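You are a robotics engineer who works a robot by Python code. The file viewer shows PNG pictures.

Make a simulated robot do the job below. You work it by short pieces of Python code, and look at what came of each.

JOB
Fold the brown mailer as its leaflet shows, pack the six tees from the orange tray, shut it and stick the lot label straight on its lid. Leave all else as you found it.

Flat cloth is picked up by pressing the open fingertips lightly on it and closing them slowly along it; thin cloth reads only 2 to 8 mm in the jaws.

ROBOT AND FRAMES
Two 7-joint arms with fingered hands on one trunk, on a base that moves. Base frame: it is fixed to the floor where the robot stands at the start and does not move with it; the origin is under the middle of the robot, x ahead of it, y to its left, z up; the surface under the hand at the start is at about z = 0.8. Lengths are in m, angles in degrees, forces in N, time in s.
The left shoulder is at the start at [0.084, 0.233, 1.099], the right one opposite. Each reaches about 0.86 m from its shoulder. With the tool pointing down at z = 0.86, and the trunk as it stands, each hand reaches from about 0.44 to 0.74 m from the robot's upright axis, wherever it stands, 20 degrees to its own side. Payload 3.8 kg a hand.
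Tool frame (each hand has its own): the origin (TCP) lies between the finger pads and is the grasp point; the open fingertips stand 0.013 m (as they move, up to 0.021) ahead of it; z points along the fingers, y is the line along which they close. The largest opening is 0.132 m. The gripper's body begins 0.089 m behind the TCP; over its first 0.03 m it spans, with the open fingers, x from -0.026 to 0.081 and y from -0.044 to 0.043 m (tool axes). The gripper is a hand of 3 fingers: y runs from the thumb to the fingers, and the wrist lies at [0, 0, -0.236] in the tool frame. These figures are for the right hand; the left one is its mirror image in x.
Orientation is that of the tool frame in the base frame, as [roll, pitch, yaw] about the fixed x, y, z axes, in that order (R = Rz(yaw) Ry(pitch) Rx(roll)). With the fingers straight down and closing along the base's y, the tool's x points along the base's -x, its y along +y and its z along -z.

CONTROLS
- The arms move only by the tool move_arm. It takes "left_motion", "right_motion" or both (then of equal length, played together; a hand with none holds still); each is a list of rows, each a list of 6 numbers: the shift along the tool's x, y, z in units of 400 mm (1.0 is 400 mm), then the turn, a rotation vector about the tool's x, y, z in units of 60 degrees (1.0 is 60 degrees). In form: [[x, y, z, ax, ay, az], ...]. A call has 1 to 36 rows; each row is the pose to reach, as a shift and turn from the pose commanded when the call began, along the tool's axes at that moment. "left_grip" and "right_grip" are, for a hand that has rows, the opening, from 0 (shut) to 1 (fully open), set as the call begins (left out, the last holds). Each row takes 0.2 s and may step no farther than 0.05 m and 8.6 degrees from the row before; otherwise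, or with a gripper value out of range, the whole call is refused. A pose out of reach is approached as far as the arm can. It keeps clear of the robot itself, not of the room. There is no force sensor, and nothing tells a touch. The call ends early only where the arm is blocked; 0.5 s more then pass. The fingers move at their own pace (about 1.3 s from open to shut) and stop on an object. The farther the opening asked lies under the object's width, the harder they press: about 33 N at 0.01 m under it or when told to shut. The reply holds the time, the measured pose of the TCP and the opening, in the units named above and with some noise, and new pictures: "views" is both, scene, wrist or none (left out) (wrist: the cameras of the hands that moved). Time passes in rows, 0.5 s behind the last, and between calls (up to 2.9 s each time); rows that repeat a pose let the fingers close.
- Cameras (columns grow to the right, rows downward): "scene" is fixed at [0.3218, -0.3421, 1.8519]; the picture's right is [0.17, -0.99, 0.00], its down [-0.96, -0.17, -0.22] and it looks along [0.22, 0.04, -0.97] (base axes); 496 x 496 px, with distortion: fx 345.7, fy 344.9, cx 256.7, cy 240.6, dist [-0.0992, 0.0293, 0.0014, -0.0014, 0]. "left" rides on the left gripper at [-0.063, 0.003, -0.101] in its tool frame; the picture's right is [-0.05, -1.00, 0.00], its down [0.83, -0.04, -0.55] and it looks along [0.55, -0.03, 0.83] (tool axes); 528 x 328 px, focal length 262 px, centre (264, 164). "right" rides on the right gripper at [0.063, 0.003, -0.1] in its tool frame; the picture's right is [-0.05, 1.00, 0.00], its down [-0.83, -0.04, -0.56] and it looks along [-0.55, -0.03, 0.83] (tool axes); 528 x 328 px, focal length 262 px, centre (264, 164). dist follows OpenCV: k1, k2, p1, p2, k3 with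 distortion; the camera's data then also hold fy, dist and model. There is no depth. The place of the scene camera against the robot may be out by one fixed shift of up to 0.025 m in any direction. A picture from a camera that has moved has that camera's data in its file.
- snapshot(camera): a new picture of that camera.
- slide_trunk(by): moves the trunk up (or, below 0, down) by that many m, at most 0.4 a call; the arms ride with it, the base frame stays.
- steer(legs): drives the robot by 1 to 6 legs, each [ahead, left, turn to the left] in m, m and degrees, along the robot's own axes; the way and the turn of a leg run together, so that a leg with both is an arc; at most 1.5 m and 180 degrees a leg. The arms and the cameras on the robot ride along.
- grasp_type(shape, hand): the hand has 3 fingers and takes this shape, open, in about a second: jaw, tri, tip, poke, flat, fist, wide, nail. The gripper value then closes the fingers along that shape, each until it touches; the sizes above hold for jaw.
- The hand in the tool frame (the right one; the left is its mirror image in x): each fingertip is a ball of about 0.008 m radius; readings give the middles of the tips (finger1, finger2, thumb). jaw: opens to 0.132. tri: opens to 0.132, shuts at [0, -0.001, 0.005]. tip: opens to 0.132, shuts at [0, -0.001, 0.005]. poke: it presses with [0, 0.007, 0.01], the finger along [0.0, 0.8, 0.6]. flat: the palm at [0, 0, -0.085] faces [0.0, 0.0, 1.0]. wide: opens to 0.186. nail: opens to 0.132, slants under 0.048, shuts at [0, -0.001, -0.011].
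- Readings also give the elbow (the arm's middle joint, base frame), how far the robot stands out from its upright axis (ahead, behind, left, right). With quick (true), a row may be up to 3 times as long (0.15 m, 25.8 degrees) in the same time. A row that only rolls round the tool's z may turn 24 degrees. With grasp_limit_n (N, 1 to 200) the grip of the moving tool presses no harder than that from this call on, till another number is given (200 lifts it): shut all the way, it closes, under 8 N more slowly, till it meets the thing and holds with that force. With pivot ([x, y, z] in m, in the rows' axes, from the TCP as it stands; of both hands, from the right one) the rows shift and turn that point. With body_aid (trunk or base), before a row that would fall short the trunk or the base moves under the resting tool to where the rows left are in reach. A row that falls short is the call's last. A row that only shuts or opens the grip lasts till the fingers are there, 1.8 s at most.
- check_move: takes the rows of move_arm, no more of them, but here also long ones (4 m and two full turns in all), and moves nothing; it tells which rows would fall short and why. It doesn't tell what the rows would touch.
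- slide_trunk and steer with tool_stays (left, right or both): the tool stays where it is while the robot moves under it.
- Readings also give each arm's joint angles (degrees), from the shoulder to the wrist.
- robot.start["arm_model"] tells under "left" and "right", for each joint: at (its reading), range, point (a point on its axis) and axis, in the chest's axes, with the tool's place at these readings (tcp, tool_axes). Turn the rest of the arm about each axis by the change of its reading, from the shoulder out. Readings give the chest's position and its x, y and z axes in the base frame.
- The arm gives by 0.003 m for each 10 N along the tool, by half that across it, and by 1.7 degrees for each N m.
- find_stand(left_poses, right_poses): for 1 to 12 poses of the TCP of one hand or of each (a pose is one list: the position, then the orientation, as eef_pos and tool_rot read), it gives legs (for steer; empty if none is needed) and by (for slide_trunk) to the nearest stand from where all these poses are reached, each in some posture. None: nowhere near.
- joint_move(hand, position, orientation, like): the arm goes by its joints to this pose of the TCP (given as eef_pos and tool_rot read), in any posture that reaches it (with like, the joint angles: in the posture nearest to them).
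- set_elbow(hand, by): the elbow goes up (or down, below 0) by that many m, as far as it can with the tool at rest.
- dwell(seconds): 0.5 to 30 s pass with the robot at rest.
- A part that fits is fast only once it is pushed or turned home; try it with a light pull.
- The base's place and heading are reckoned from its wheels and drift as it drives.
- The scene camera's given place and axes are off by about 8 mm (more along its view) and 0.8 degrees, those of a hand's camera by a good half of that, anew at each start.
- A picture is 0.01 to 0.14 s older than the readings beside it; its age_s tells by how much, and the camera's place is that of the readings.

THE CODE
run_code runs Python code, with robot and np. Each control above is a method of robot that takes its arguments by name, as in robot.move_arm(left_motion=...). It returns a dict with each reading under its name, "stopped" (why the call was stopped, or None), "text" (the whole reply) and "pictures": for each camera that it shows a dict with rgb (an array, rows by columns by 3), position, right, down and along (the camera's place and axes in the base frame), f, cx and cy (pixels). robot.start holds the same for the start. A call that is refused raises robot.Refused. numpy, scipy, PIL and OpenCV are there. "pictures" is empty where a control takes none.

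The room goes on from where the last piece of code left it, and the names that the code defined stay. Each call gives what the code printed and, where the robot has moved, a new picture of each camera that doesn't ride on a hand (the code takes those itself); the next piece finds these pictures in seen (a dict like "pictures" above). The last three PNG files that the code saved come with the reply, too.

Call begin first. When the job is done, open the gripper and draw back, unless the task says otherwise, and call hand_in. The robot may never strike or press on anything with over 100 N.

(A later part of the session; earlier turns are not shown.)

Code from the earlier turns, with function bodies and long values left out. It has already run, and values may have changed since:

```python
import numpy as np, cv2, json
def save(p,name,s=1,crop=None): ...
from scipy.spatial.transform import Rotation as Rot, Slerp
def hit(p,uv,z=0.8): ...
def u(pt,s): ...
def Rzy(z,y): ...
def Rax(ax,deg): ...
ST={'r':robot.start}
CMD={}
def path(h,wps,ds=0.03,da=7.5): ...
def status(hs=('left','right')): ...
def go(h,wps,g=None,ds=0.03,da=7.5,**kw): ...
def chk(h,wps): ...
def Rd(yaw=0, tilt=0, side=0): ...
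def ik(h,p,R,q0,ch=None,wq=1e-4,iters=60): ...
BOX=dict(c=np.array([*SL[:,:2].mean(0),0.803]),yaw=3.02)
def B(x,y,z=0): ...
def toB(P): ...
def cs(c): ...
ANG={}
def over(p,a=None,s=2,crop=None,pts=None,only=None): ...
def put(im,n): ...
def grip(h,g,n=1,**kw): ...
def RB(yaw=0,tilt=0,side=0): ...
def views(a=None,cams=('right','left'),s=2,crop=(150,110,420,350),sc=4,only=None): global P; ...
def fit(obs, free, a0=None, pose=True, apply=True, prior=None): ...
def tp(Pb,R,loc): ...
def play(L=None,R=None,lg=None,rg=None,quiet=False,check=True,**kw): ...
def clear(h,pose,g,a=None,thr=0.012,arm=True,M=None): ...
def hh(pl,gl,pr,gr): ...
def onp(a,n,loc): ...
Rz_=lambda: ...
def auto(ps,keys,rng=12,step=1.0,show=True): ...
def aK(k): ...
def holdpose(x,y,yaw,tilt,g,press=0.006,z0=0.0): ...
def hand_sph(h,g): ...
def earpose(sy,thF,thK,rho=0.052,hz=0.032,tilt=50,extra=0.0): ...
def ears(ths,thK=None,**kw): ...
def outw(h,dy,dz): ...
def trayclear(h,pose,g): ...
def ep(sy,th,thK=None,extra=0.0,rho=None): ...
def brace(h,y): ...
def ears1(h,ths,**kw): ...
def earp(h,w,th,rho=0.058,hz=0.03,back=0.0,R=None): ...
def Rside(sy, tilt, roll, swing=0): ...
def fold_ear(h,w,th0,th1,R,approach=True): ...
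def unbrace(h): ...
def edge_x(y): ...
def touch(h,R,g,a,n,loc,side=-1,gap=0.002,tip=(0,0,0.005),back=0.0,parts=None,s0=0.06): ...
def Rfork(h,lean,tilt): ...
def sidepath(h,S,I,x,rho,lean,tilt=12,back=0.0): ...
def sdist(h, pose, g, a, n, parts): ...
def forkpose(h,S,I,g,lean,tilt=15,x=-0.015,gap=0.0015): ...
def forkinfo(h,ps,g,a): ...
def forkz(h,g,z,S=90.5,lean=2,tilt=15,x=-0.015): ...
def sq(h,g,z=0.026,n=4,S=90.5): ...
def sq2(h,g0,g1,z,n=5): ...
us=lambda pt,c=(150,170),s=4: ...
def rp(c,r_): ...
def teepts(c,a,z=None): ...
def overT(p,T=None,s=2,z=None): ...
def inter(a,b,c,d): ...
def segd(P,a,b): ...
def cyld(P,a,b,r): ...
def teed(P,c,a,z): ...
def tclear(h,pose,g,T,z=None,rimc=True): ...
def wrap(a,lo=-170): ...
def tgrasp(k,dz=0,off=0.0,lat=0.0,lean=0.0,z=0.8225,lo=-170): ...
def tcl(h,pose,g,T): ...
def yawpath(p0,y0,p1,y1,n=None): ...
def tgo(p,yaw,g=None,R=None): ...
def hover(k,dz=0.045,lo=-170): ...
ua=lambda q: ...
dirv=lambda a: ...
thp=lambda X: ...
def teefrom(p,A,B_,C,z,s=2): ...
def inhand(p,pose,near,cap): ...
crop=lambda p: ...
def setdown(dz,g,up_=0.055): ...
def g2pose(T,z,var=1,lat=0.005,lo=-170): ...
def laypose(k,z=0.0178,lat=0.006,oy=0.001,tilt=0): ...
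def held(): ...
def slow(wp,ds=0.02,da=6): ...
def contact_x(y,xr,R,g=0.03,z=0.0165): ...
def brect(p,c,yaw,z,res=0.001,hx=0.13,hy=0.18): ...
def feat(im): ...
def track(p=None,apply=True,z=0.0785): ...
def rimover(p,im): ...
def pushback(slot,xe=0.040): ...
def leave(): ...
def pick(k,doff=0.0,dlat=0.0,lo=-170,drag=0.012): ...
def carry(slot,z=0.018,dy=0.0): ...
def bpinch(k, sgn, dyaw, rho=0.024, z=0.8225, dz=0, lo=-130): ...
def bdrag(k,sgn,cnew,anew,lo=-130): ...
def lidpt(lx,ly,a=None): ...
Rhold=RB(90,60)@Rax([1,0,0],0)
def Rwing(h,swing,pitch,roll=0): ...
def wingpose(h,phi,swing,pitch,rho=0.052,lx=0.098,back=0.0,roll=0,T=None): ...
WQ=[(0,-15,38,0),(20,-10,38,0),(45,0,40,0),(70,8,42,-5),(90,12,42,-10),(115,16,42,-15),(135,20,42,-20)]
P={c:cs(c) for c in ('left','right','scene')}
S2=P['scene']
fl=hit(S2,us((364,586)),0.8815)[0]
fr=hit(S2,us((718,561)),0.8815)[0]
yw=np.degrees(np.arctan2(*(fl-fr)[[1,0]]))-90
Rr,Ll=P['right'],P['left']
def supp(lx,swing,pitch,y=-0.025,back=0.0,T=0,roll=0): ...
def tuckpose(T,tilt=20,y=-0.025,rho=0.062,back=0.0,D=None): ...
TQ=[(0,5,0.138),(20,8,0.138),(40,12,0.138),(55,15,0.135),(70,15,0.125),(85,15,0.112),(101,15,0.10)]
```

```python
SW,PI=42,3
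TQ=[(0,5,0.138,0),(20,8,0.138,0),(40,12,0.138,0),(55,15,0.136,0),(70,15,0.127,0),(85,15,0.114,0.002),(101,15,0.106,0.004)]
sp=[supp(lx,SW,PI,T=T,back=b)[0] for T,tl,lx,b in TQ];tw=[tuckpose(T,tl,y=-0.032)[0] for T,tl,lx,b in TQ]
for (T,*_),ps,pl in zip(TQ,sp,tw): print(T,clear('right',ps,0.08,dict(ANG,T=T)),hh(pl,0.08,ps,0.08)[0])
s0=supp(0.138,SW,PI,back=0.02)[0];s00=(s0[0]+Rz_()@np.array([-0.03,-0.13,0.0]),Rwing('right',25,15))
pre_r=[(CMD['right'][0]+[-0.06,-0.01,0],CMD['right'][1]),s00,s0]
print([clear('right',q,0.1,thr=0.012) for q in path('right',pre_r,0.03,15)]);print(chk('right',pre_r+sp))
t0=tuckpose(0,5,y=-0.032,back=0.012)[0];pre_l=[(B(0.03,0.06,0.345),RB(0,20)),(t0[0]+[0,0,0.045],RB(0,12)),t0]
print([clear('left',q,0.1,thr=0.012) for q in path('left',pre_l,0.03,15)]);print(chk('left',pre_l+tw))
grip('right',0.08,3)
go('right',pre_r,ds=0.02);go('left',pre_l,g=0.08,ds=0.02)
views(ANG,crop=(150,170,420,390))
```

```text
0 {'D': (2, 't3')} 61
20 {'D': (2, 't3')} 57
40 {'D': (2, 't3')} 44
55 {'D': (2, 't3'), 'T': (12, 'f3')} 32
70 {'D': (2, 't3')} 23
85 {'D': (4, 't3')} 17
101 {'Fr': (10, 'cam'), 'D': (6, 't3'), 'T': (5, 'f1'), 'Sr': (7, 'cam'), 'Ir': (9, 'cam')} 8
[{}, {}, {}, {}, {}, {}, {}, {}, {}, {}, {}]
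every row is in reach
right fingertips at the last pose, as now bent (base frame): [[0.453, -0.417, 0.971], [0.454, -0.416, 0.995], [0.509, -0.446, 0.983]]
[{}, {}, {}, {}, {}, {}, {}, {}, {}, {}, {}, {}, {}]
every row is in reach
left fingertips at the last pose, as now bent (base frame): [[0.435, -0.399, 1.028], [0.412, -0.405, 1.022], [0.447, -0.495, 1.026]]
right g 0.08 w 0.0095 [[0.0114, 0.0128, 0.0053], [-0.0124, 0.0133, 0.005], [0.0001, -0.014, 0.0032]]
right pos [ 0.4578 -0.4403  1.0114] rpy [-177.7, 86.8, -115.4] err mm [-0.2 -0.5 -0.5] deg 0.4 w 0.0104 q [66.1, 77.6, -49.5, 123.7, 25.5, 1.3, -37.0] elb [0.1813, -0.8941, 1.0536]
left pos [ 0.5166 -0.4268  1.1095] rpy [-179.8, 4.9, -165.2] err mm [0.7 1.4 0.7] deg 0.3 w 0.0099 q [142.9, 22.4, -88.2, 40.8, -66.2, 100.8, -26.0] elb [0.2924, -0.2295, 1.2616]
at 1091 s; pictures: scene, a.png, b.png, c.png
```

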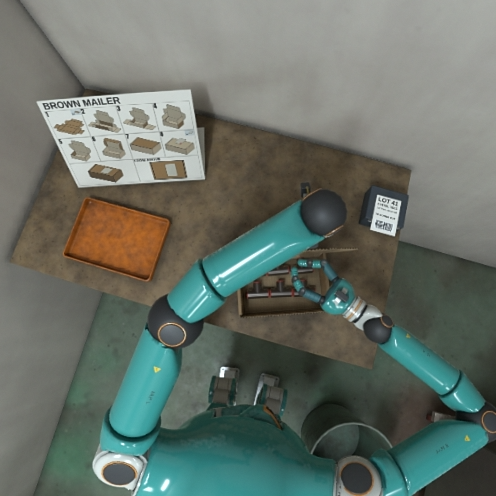

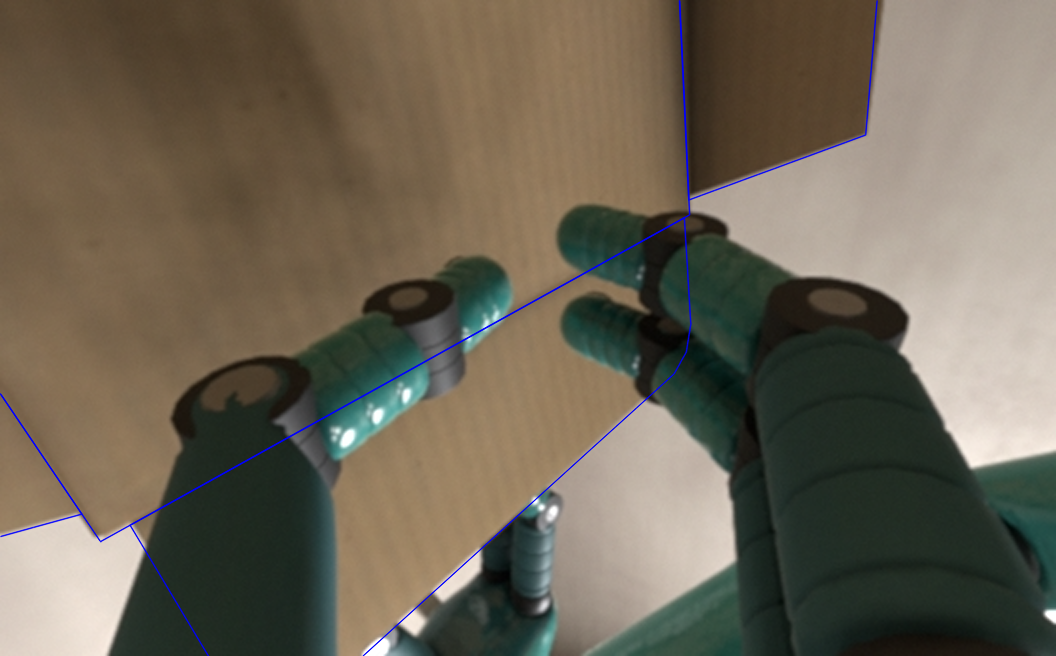

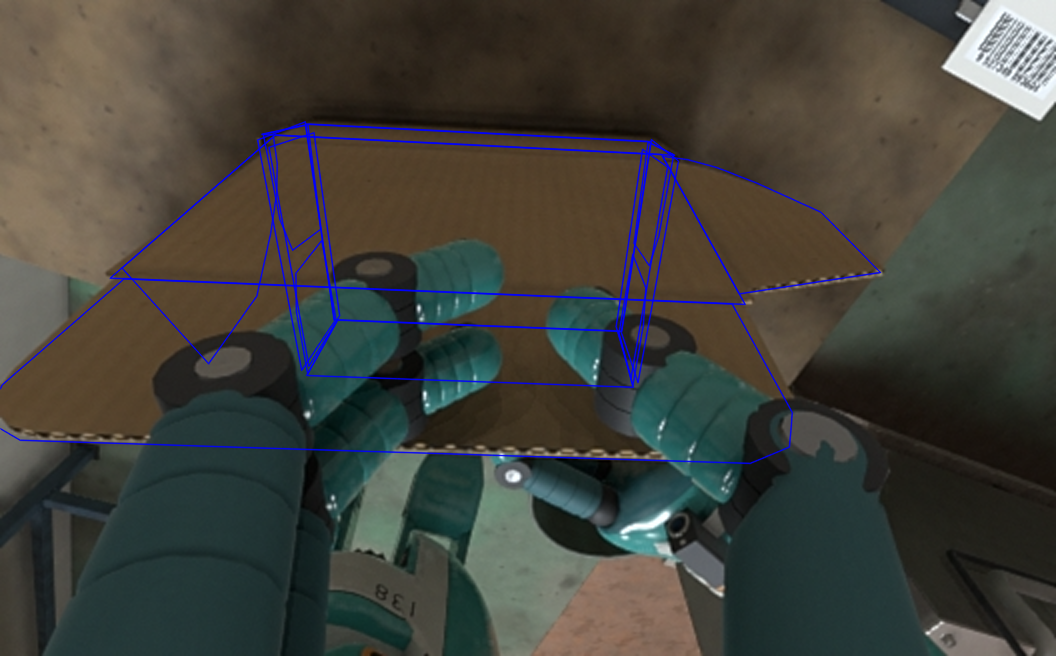

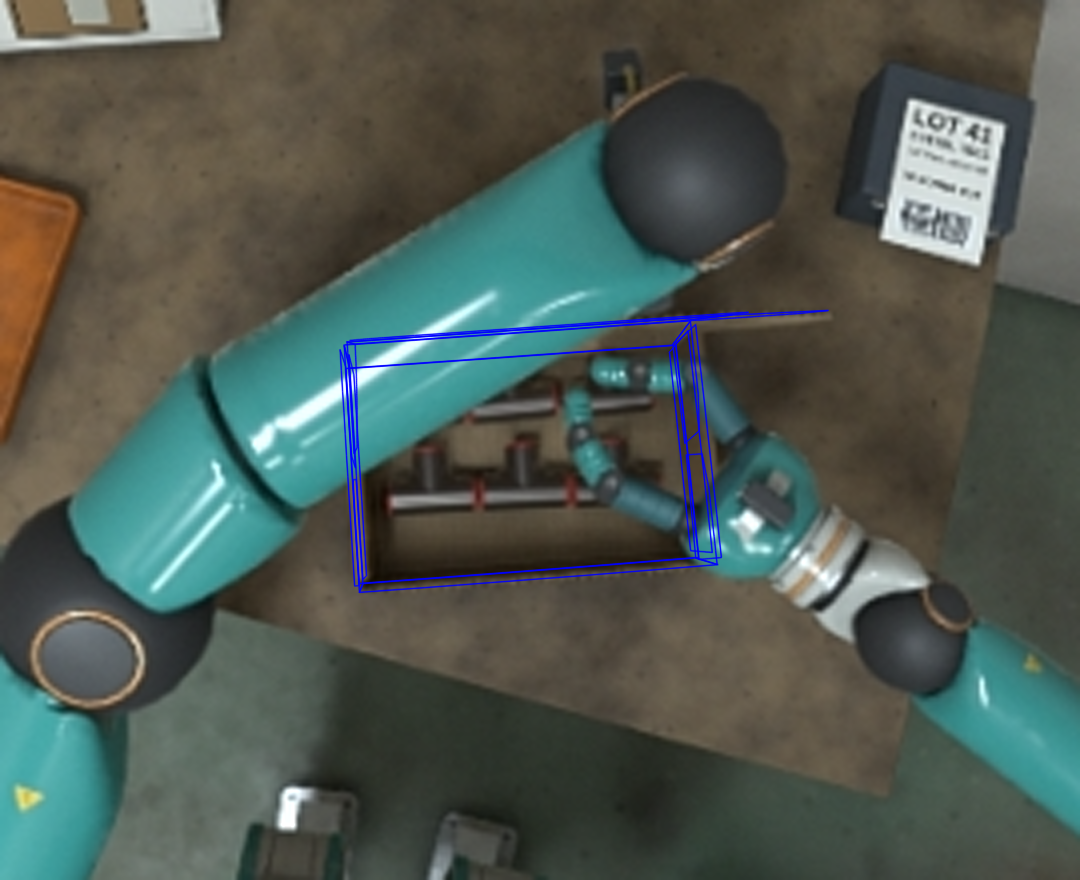

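```python
tw=[tuckpose(T,tl,y=-0.056)[0] for T,tl,lx,b in TQ];t0=tuckpose(0,5,y=-0.056,back=0.010)[0]
go('right',[sp[0]],ds=0.006,quiet=True)
go('left',[t0],quiet=True)
go('left',tw[:3],ds=0.005)
status(['right'])
views(dict(ANG,T=40),crop=(150,170,420,390))
```

```text
left pos [ 0.4668 -0.4627  1.0968] rpy [-179.9, 12.2, -165.0] err mm [1.5 3.4 0.1] deg 0.5 w 0.0104 q [145.4, 25.5, -88.9, 63.1, -68.3, 92.9, -8.4] elb [0.2852, -0.2122, 1.2866]
right pos [ 0.4759 -0.4363  1.0161] rpy [-176.1, 86.9, -113.4] err mm [-1.2 -1.5  1. ] deg 0.3 w 0.0108 q [70.5, 76.0, -53.6, 119.9, 25.4, 2.9, -36.1] elb [0.1938, -0.889, 1.0564]
at 1096 s; pictures: scene, a.png, b.png, c.png
```

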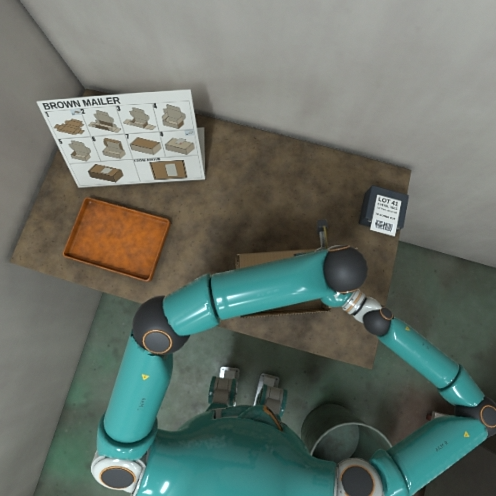

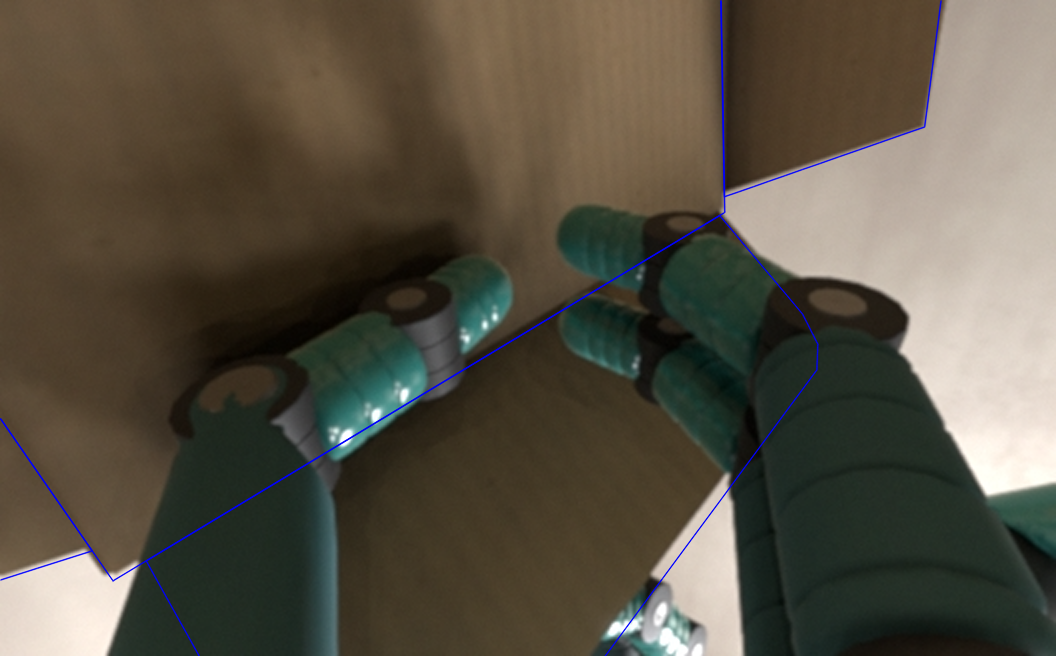

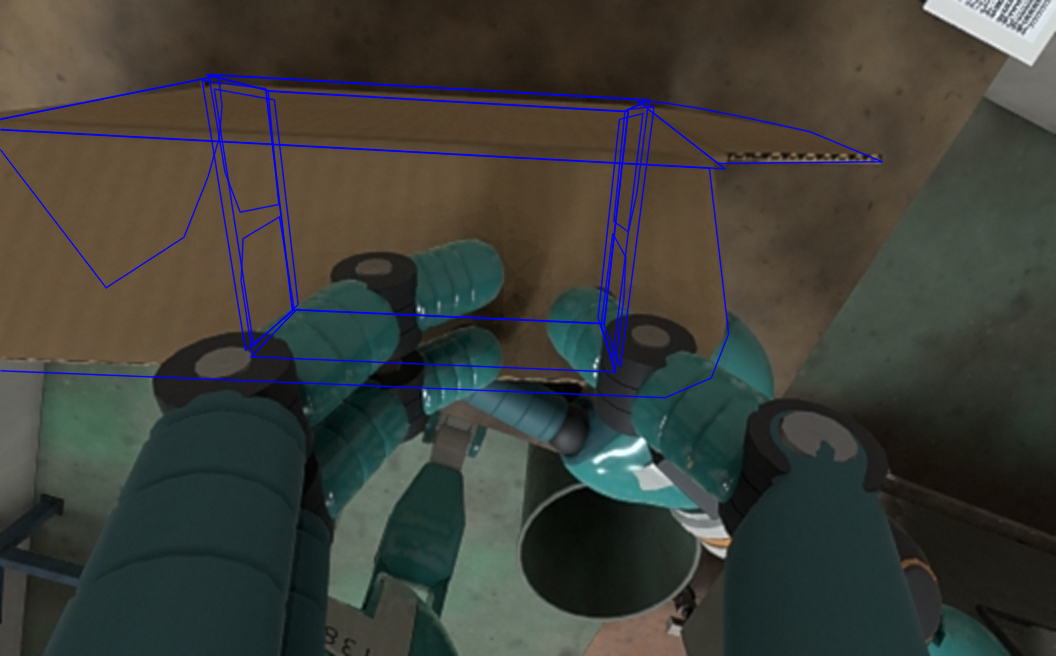

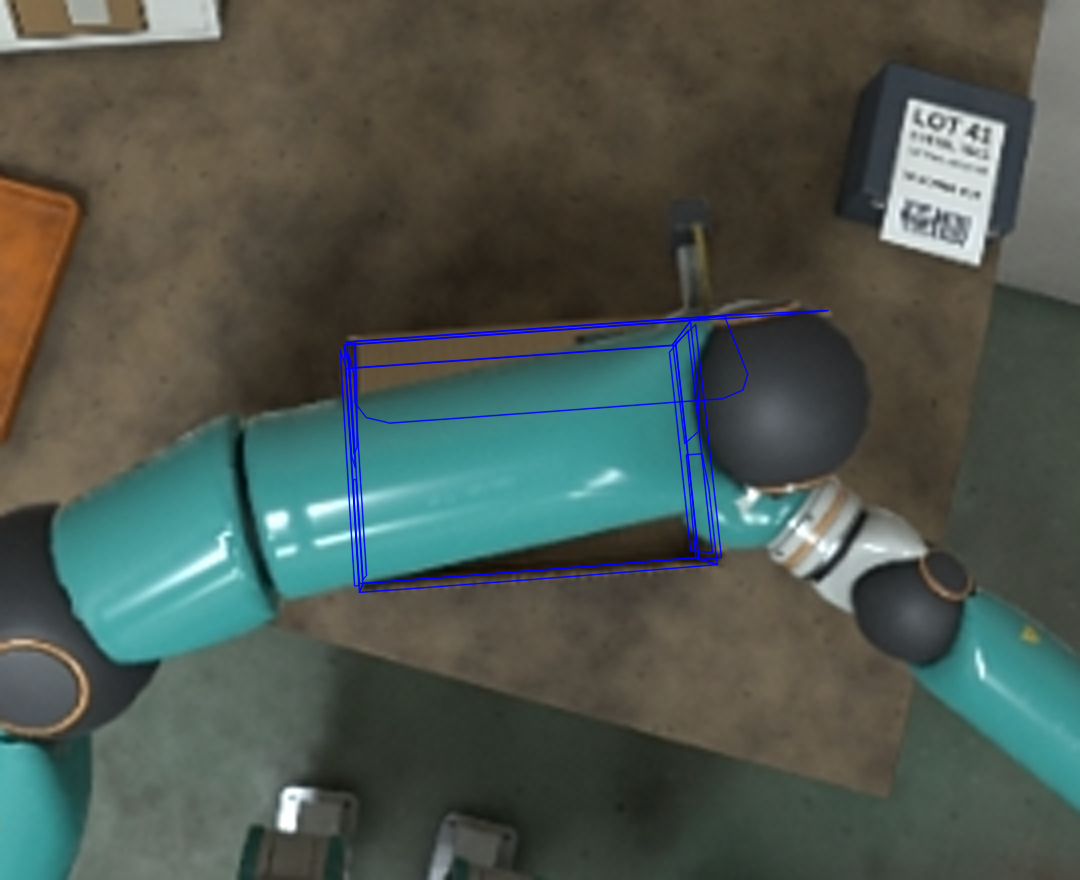

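```python
tw=[tuckpose(T,tl,y=-0.056,rho=0.056)[0] for T,tl,lx,b in TQ]
def sync_play(Lw,Rw,n):
    L=[];R=[];cl=CMD['left'];cr=CMD['right']
    for a_,b_ in zip(Lw,Rw):
        for t in np.linspace(0,1,n+1)[1:]:
            for cur,nx,out in ((cl,a_,L),(cr,b_,R)):
                out.append((cur[0]+(nx[0]-cur[0])*t,cur[1]@Rot.from_rotvec(Rot.from_matrix(cur[1].T@nx[1]).as_rotvec()*t).as_matrix()))
        cl,cr=a_,b_
    play(L=L,R=R)
sync_play(tw[3:5],sp[3:5],4)
put(over(cs('left'),dict(ANG,T=70),2),'c.png')
sync_play(tw[5:],sp[5:],4)
P={c:cs(c) for c in ('left','right')}
put(over(P['right'],dict(ANG,T=101),2),'a.png');put(over(P['left'],dict(ANG,T=101),2),'b.png')
```

```text
left pos [ 0.4481 -0.4683  1.0689] rpy [-179.6, 15.0, -165.2] err mm [-0.   2.3  2.6] deg 0.4 w 0.0104 q [144.9, 27.2, -89.9, 73.7, -71.0, 88.0, -0.4] elb [0.2865, -0.2041, 1.2882]
right pos [ 0.4773 -0.4349  1.0035] rpy [-175.3, 86.9, -113.0] err mm [-1.5 -0.5 -0.7] deg 0.4 w 0.0108 q [69.2, 74.8, -53.4, 118.9, 24.6, 3.2, -36.9] elb [0.1943, -0.8877, 1.0482]
left pos [ 0.4442 -0.4706  1.0345] rpy [-179.6, 15.1, -165.1] err mm [-0.5  0.9  2.6] deg 0.5 w 0.0103 q [142.7, 27.2, -91.0, 78.0, -73.1, 84.8, 3.1] elb [0.2944, -0.2016, 1.2796]
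right pos [ 0.4777 -0.4372  0.9822] rpy [-177.5, 86.8, -115.1] err mm [-0.6 -2.7 -0.7] deg 0.3 w 0.0087 q [65.9, 72.8, -52.7, 117.5, 23.0, 4.1, -38.5] elb [0.1926, -0.8859, 1.0318]
at 1100 s; pictures: scene, c.png, a.png, b.png
```

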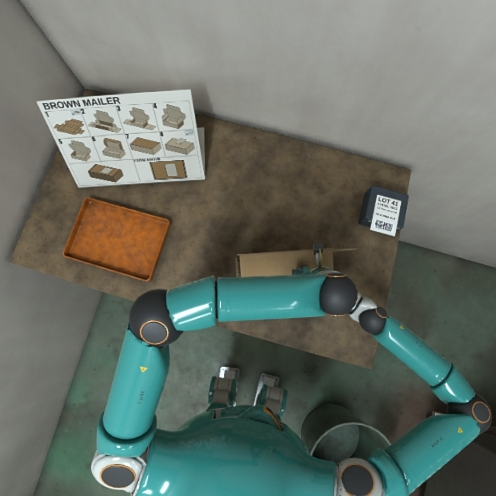

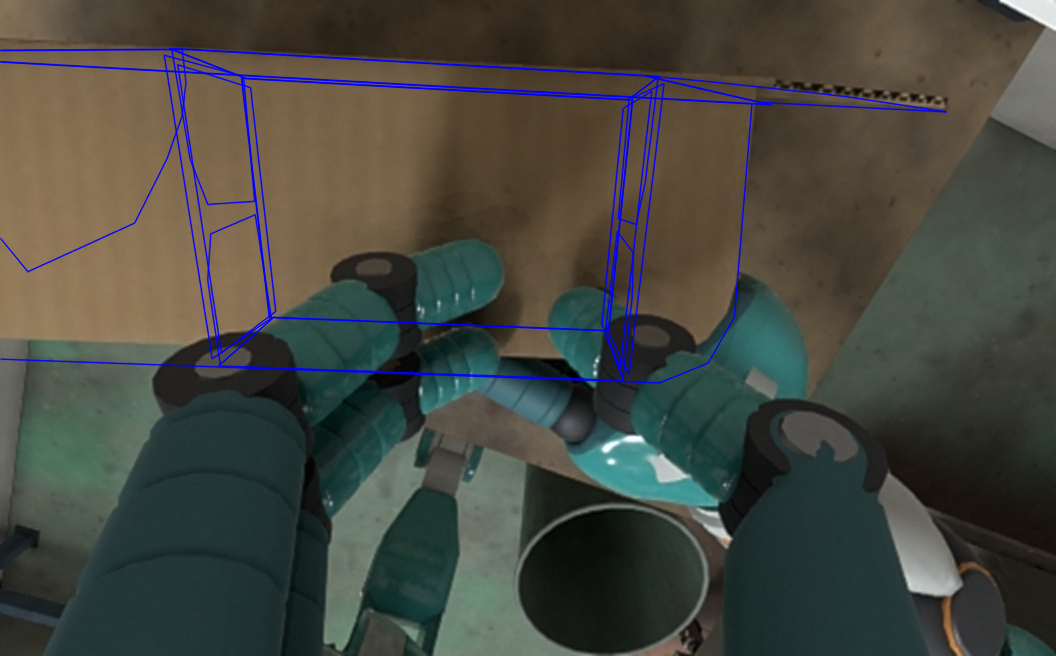

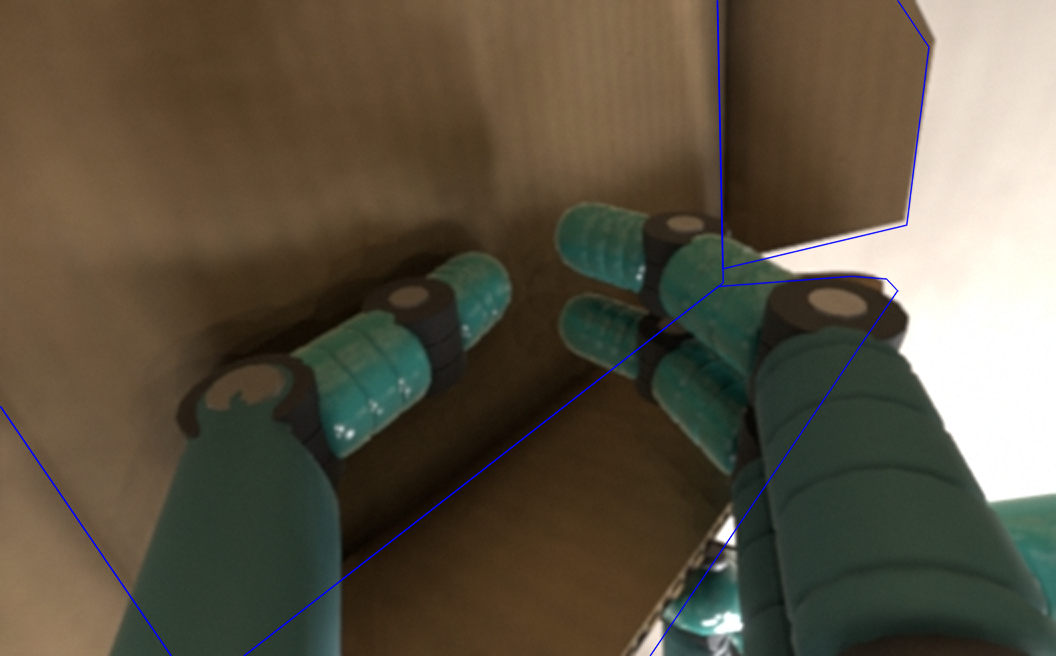

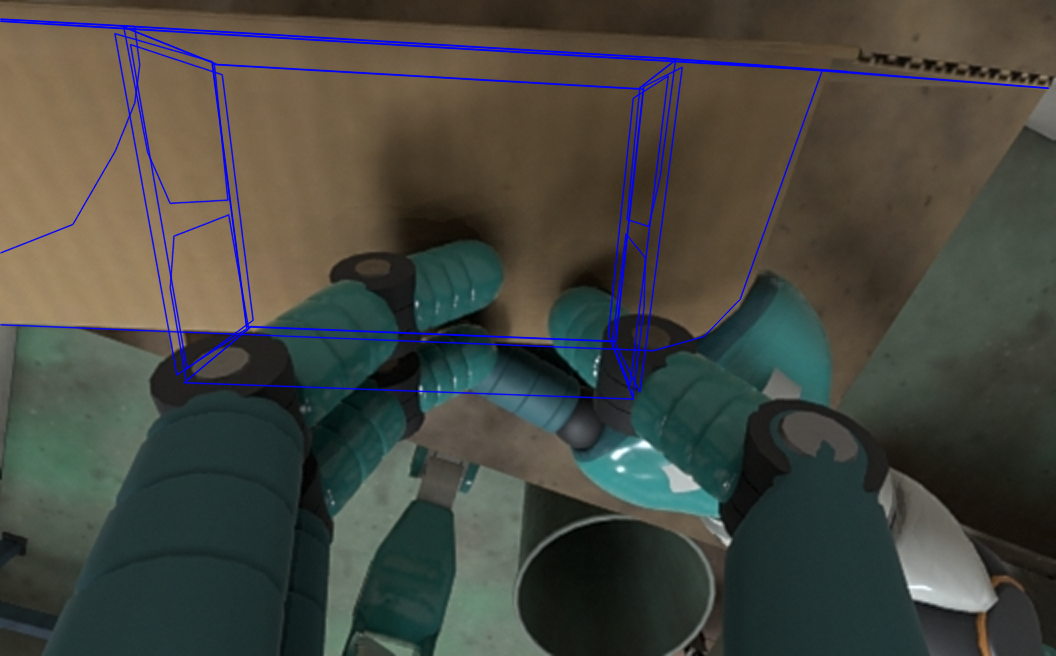

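```python
go('left',[tw[5],tw[4],tw[3],(tw[3][0]+[0,0,0.035],tw[3][1])],ds=0.01,quiet=True)
go('right',[(CMD['right'][0]+Rz_()@np.array([-0.015,-0.01,0.008]),CMD['right'][1]),(CMD['right'][0]+Rz_()@np.array([-0.05,-0.15,0.02]),Rwing('right',20,25)),(B(0.03,-0.23,0.21),Rwing('right',0,35))],g=0.5,ds=0.02)
go('left',[(B(0.0,0.10,0.33),RB(0,15)),(B(0.02,0.24,0.26),Rwing('left',10,40))],g=0.5)
track()
ANG.update(T=62)
views(ANG,crop=(150,170,420,390))
```

```text
right pos [ 0.514  -0.6339  1.0131] rpy [180.0, 54.9, -75.6] err mm [-0.1 -0.7  0.1] deg 0.2 w 0.0651 q [109.2, 69.1, -89.7, 51.5, -20.1, 94.9, -8.5] elb [0.2668, -0.821, 1.162]
left pos [ 0.3873 -0.1795  1.0627] rpy [179.5, -50.0, -65.0] err mm [ 1.1  1.3 -0.3] deg 0.3 w 0.0653 q [122.7, 109.3, -90.0, 124.7, -44.3, 45.1, 53.1] elb [0.0652, 0.1563, 1.2127]
box [ 0.4272 -0.4177  0.803 ] 14.88 corr 0.831
at 1111 s; pictures: scene, a.png, b.png, c.png
```

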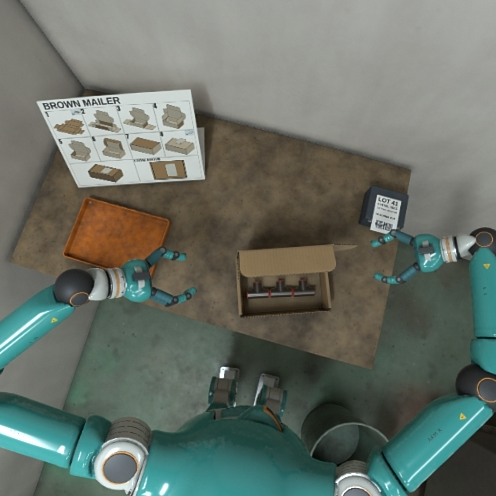

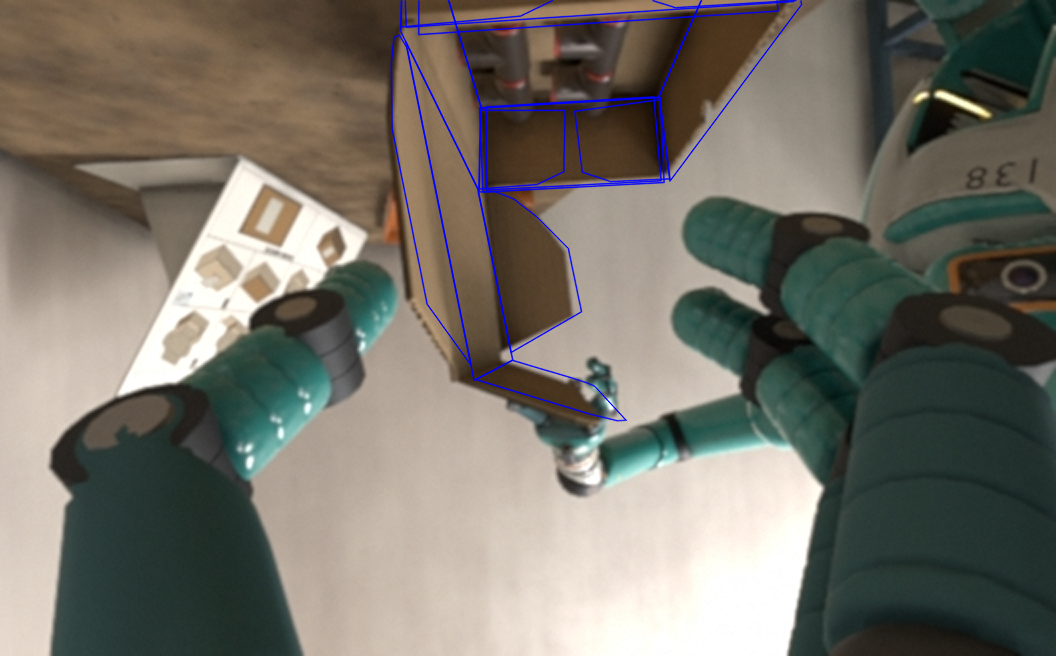

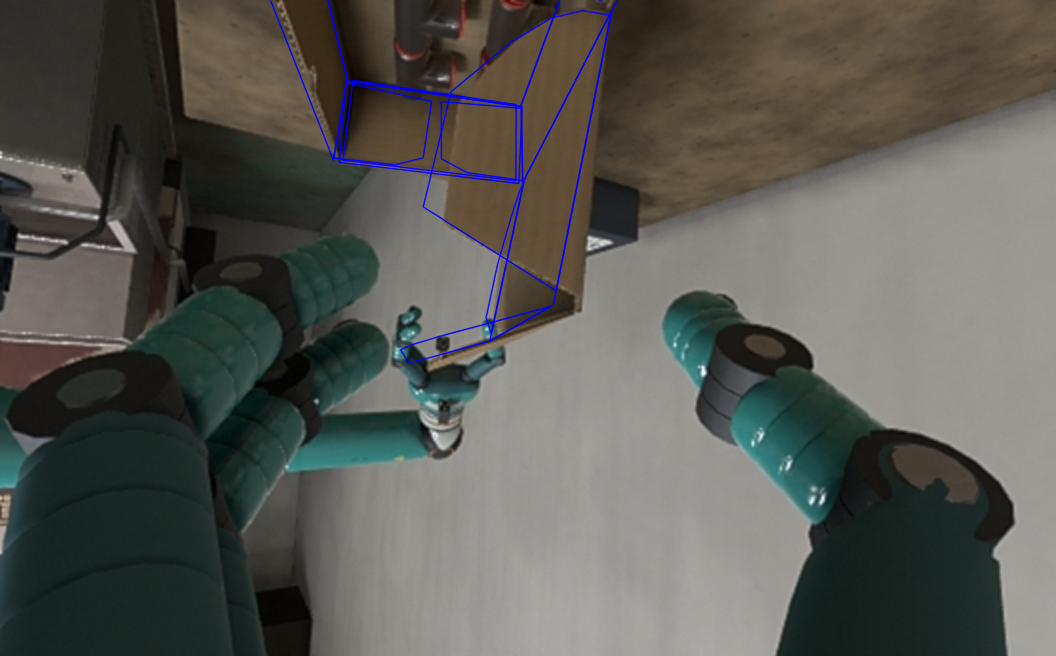

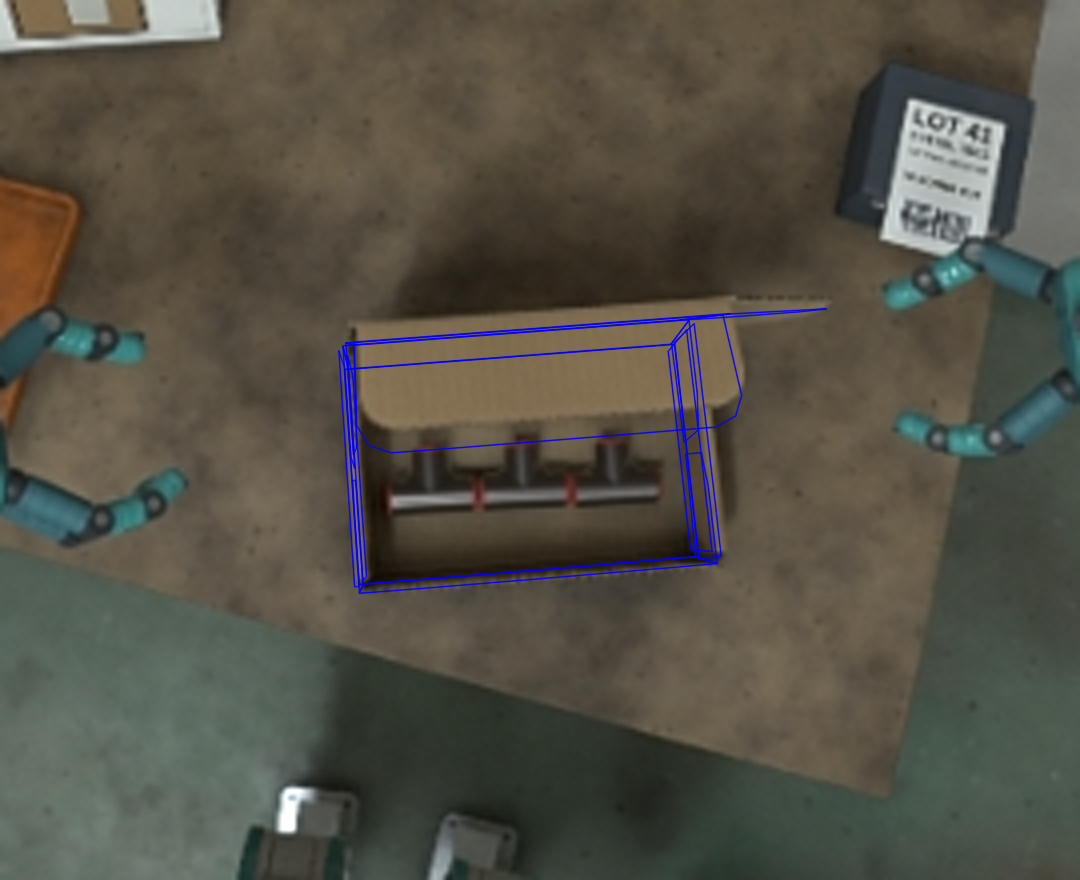

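```python
Rr,Ll,S2=P['right'],P['left'],P['scene']
fit([(Rr,u((409,297),2),'Dr',5),(Rr,u((452,378),2),'D',3),(Rr,u((600,428),2),'T',(3,4)),(Ll,u((580,310),2),'D',2),(Ll,u((442,220),2),'Dl',5),(S2,us((550,416)),'T',(4,5)),(S2,us((550,311)),'D',(2,3))],['D','T'],pose=False)
def wallgrip(h,x=-0.02,z=0.045,tilt=25): return (B(x,(1 if h=='left' else -1)*0.125,z),Rfork(h,0,tilt))
w=wallgrip('right');pre=[(B(-0.06,-0.22,0.19),RB(135,25)),(w[0]-w[1][:,2]*0.075,w[1]),w]
print([clear('right',q,0.3,thr=0.012) for q in path('right',pre,0.03,15)]);print(chk('right',pre))
go('right',pre[:2],g=0.3);go('right',[w],ds=0.012)
grip('right',0.0,4,grasp_limit_n=25)
piv=B(0,0.05,0);wp=[]
for t in np.linspace(0,-18.5,5)[1:]:
    Rt=Rax([0,0,1],t);wp.append((piv+Rt@(w[0]-piv),Rt@w[1]))
go('right',wp,ds=0.005,da=2)
BOX['c']=piv+Rt@(BOX['c']-piv);BOX['yaw']-=18.5
grip('right',0.3,4)
go('right',[(CMD['right'][0]-CMD['right'][1][:,2]*0.075,CMD['right'][1]),(B(-0.04,-0.24,0.19),RB(135,25))])
track();views(ANG,crop=(150,170,420,390))
```

```text
{'D': np.float64(9.3), 'T': np.float64(52.3)} box [ 0.4272 -0.4177  0.803 ] 14.88 res [-3.1  5.6  0.2  2.8  0.7 -3.9 -0.7 -1.9 -0.4  2.1  0. ]
[{}, {}, {}, {}, {}, {}, {}, {}, {}, {}, {}, {}]
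every row is in reach
right fingertips at the last pose, as now bent (base frame): [[0.463, -0.581, 0.849], [0.443, -0.586, 0.838], [0.431, -0.503, 0.844]]
right pos [ 0.412  -0.5521  0.9166] rpy [179.7, -25.2, 15.0] err mm [ 2.7 -0.3  0.6] deg 0.3 w 0.0391 q [119.4, 79.5, -93.6, 133.4, -107.0, 64.5, -18.6] elb [0.223, -0.8516, 1.2062]
right pos [ 0.4395 -0.5446  0.8471] rpy [179.8, -25.0, 14.9] err mm [-0.5 -1.  -0.9] deg 0.2 w 0.0391 q [110.8, 72.0, -96.9, 125.7, -117.4, 59.2, -16.0] elb [0.2527, -0.8354, 1.1721]
right g 0.0 w 0.0059 [[0.0117, 0.0079, 0.0051], [-0.012, 0.0077, 0.0047], [0.0006, -0.0126, 0.003]]
right pos [ 0.3836 -0.5436  0.847 ] rpy [179.8, -24.9, -3.3] err mm [ 0.2 -0.9 -1. ] deg 0.3 w 0.0057 q [110.3, 68.2, -95.5, 136.3, -121.8, 74.6, 13.7] elb [0.2666, -0.8158, 1.1637]
right g 0.3 w 0.0397 [[0.0118, 0.0271, 0.0054], [-0.012, 0.0277, 0.0049], [-0.0003, -0.0297, 0.0038]]
right pos [ 0.3569 -0.6567  0.9947] rpy [179.9, 25.0, -48.7] err mm [ 0.8 -0.5  1.7] deg 0.1 w 0.0397 q [115.8, 90.8, -85.5, 103.3, -49.3, 90.1, -4.3] elb [0.1696, -0.8886, 1.2108]
box [ 0.4006 -0.4166  0.803 ] 2.17 corr 0.835
at 1127 s; pictures: scene, a.png, b.png, c.png
```

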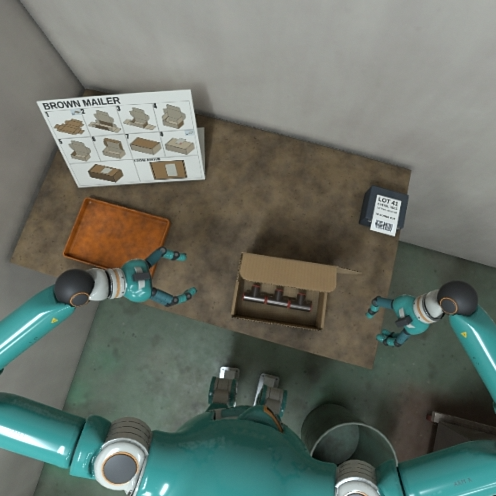

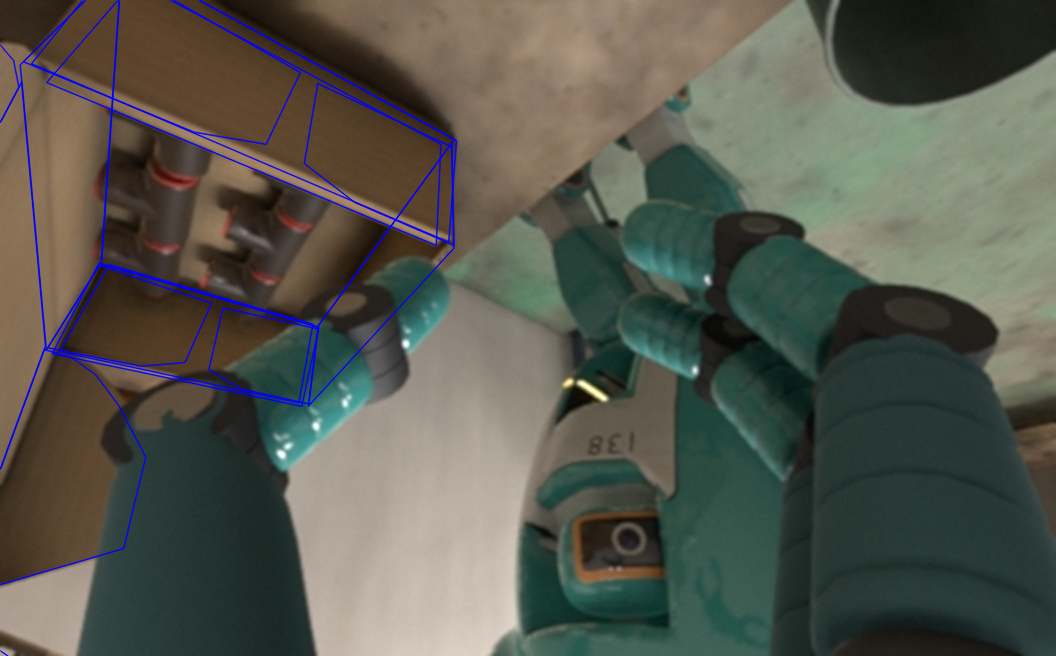

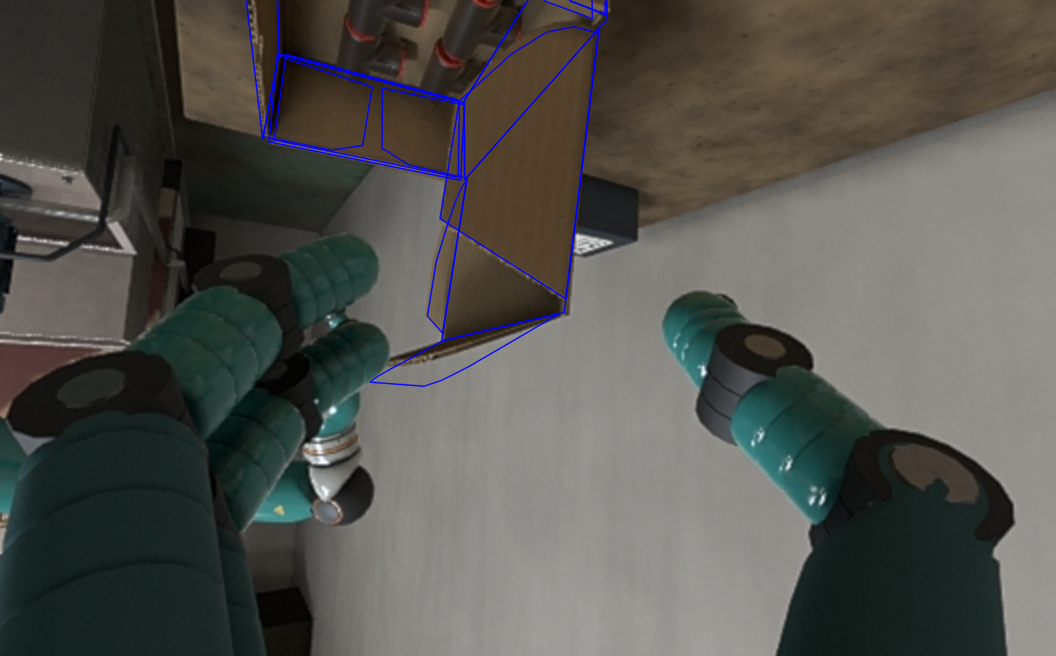

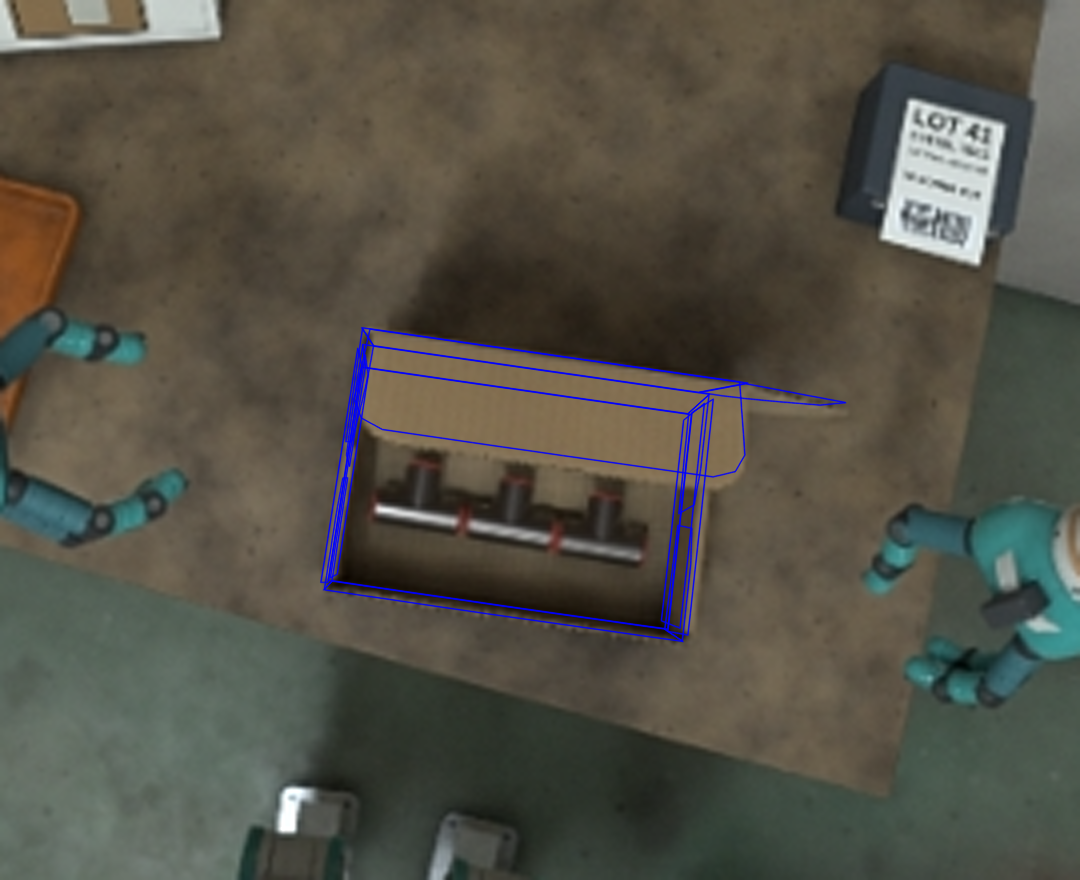

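```python
Rr,Ll,S2=P['right'],P['left'],P['scene']
fit([(Ll,u((420,357),2),'T',(7,6)),(Ll,u((567,313),2),'D',2),(Ll,u((442,221),2),'Dl',5),(Ll,u((596,32),2),'D',1),(S2,us((846,408)),'Dr',5),(S2,us((550,462)),'T',(4,5)),(S2,us((430,444)),'T',(4,5)),(S2,us((680,484)),'T',(4,5)),
(S2,us((400,602)),'F',(2,3)),(S2,us((650,638)),'F',(2,3)),(Rr,u((451,246),2),'F',3),(Rr,u((200,134),2),'Sr',(1,2))],['D','T'])
def tuckhold(swing,y=0.065,rho=0.058):
    Pb,Rt=onp(ANG,'T',(rho,y,0));t=Rt[:,0];n=Rt[:,2]   # n: inner side
    z=-(t*np.sin(np.radians(swing))+np.array([0,1,0])*np.cos(np.radians(swing)))
    return [tp(Pb,Rz_()@Rzy(z,n*s),(0,0,0.005)) for s in (1,-1)]
for sw in (20,35,50):
    for ps in tuckhold(sw):
        q,e=ik('left',*ps,ST['r']['left_joint angles']);print(sw,np.round(ps[1][:,1],2),clear('left',ps,0.03),clear('left',ps,0.25),np.round(q),round(e,4))
for f,s_,p_,r_ in WQ:
    ps,a=wingpose('right',f,s_,p_,roll=-r_);q,e=ik('right',*ps,[105,81,-83,91,-21,54,12]);print(f,np.round(toB(ps[0]),3),clear('right',ps,0.08,a,thr=0.015),np.round(q),round(e,4))
```

```text
{'D': np.float64(8.9), 'T': np.float64(59.5)} box [ 0.4012 -0.4178  0.803 ] 2.08 res [-3.6 -0.7 -0.1  0.1 -0.2  1.2 -1.1  0.4 -1.8  0.6  0.5  1.4  0.5  0.5  1.5  0.3 -0.3]
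20 [-0.42 -0.02 -0.91] {'T': (-4, 'f3')} {'Dl': (11, 'f1')} [ 79.  82. -54. 128. -54.   8. -14.] 0.0001
20 [0.42 0.02 0.91] {'T': (-4, 'f3')} {} [ 94.  85. -73. 128.  24.   5.  90.] 0.0
35 [-0.42 -0.02 -0.91] {'T': (-4, 'f3')} {} [  98.   85.  -72.  139. -158.   21.   97.] 0.0
35 [0.42 0.02 0.91] {'T': (-4, 'f3')} {} [ 128.   85. -107.  139.  -13.  -20.  136.] 0.0001
50 [-0.42 -0.02 -0.91] {'T': (-4, 'f3'), 'table': (-2, 'arm')} {'table': (-2, 'arm')} [  58.    6.   -0.  143. -151.  102.   21.] 0.003
50 [0.42 0.02 0.91] {'T': (-4, 'f3')} {} [ 167.   62. -146.  143.  -13.  -42.  161.] 0.0073
0 [ 0.113 -0.173  0.182] {'Dr': (2, 'f2')} [106.  64. -84.  54. -27.  90.  -6.] 0.0002
20 [ 0.088 -0.18   0.18 ] {'Dr': (2, 'f2')} [105.  74. -84.  70. -26.  81.  -1.] 0.0
45 [ 0.058 -0.175  0.177] {'Dr': (2, 'f2')} [106.  85. -86.  89. -28.  65.   9.] 0.0
70 [ 0.035 -0.157  0.175] {'Dr': (2, 'f2')} [110.  91. -91. 104. -33.  52.  26.] 0.0
90 [ 0.025 -0.14   0.174] {'Dr': (2, 'f3')} [113.  93. -94. 111. -36.  45.  38.] 0.0
115 [ 0.022 -0.115  0.174] {'Dr': (2, 'f3')} [117.  92. -98. 116. -42.  37.  53.] 0.0
135 [ 0.027 -0.096  0.175] {'Dr': (2, 'f3')} [ 123.   89. -104.  118.  -47.   31.   68.] 0.0
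at 1127 s; pictures: none, as the robot has not moved
```

```python
TH_=tuckhold(8,y=0.082,rho=0.056)[0];TH0=(TH_[0]-TH_[1][:,2]*0.07,TH_[1])
print([clear('left',q,0.22,thr=0.012) for q in path('left',[TH0,TH_],0.02,15)]);print(chk('left',[TH0,TH_]))
wr=[wingpose('right',f,s_,p_,roll=-r_)[0] for f,s_,p_,r_ in WQ];w0=wingpose('right',0,-15,38,back=0.015)[0];w00=(w0[0]+Rz_()@np.array([-0.005,-0.045,0.02]),w0[1])
pre=[(B(0.04,-0.26,0.21),Rwing('right',-10,42)),w00]
print([clear('right',q,0.1,thr=0.015) for q in path('right',pre+[w0],0.02,15)]);print(chk('right',pre+[w0]+wr))
go('left',[TH0],g=0.22);go('right',pre,g=0.08)
views(ANG,crop=(150,170,420,390))
```

```text
[{}, {}, {}, {}, {}, {}, {}, {}, {'T': (12, 'f3'), 'Dl': (9, 'f2')}, {'T': (12, 'f3'), 'Dl': (5, 'f2')}]
every row is in reach
left fingertips at the last pose, as now bent (base frame): [[0.413, -0.333, 1.02], [0.391, -0.337, 1.03], [0.437, -0.332, 1.101]]
[{}, {}, {}, {}, {}, {}, {}, {}, {}, {}, {}, {}, {}]
every row is in reach
right fingertips at the last pose, as now bent (base frame): [[0.405, -0.502, 0.973], [0.417, -0.489, 0.99], [0.457, -0.525, 0.968]]
left pos [ 0.4081 -0.2601  1.068 ] rpy [-93.3, -24.8, -169.1] err mm [1.3 1.1 1.1] deg 0.4 w 0.0291 q [103.0, 94.9, -92.5, 116.4, 25.1, 40.9, -93.4] elb [0.1417, 0.1387, 1.1796]
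right pos [ 0.5323 -0.6311  1.0076] rpy [-179.9, 51.9, -73.0] err mm [ 0.7 -0.1  0.9] deg 0.2 w 0.0106 q [109.3, 62.1, -87.6, 40.3, -25.0, 100.8, -10.8] elb [0.2865, -0.7914, 1.1527]
at 1132 s; pictures: scene, a.png, b.png, c.png
```

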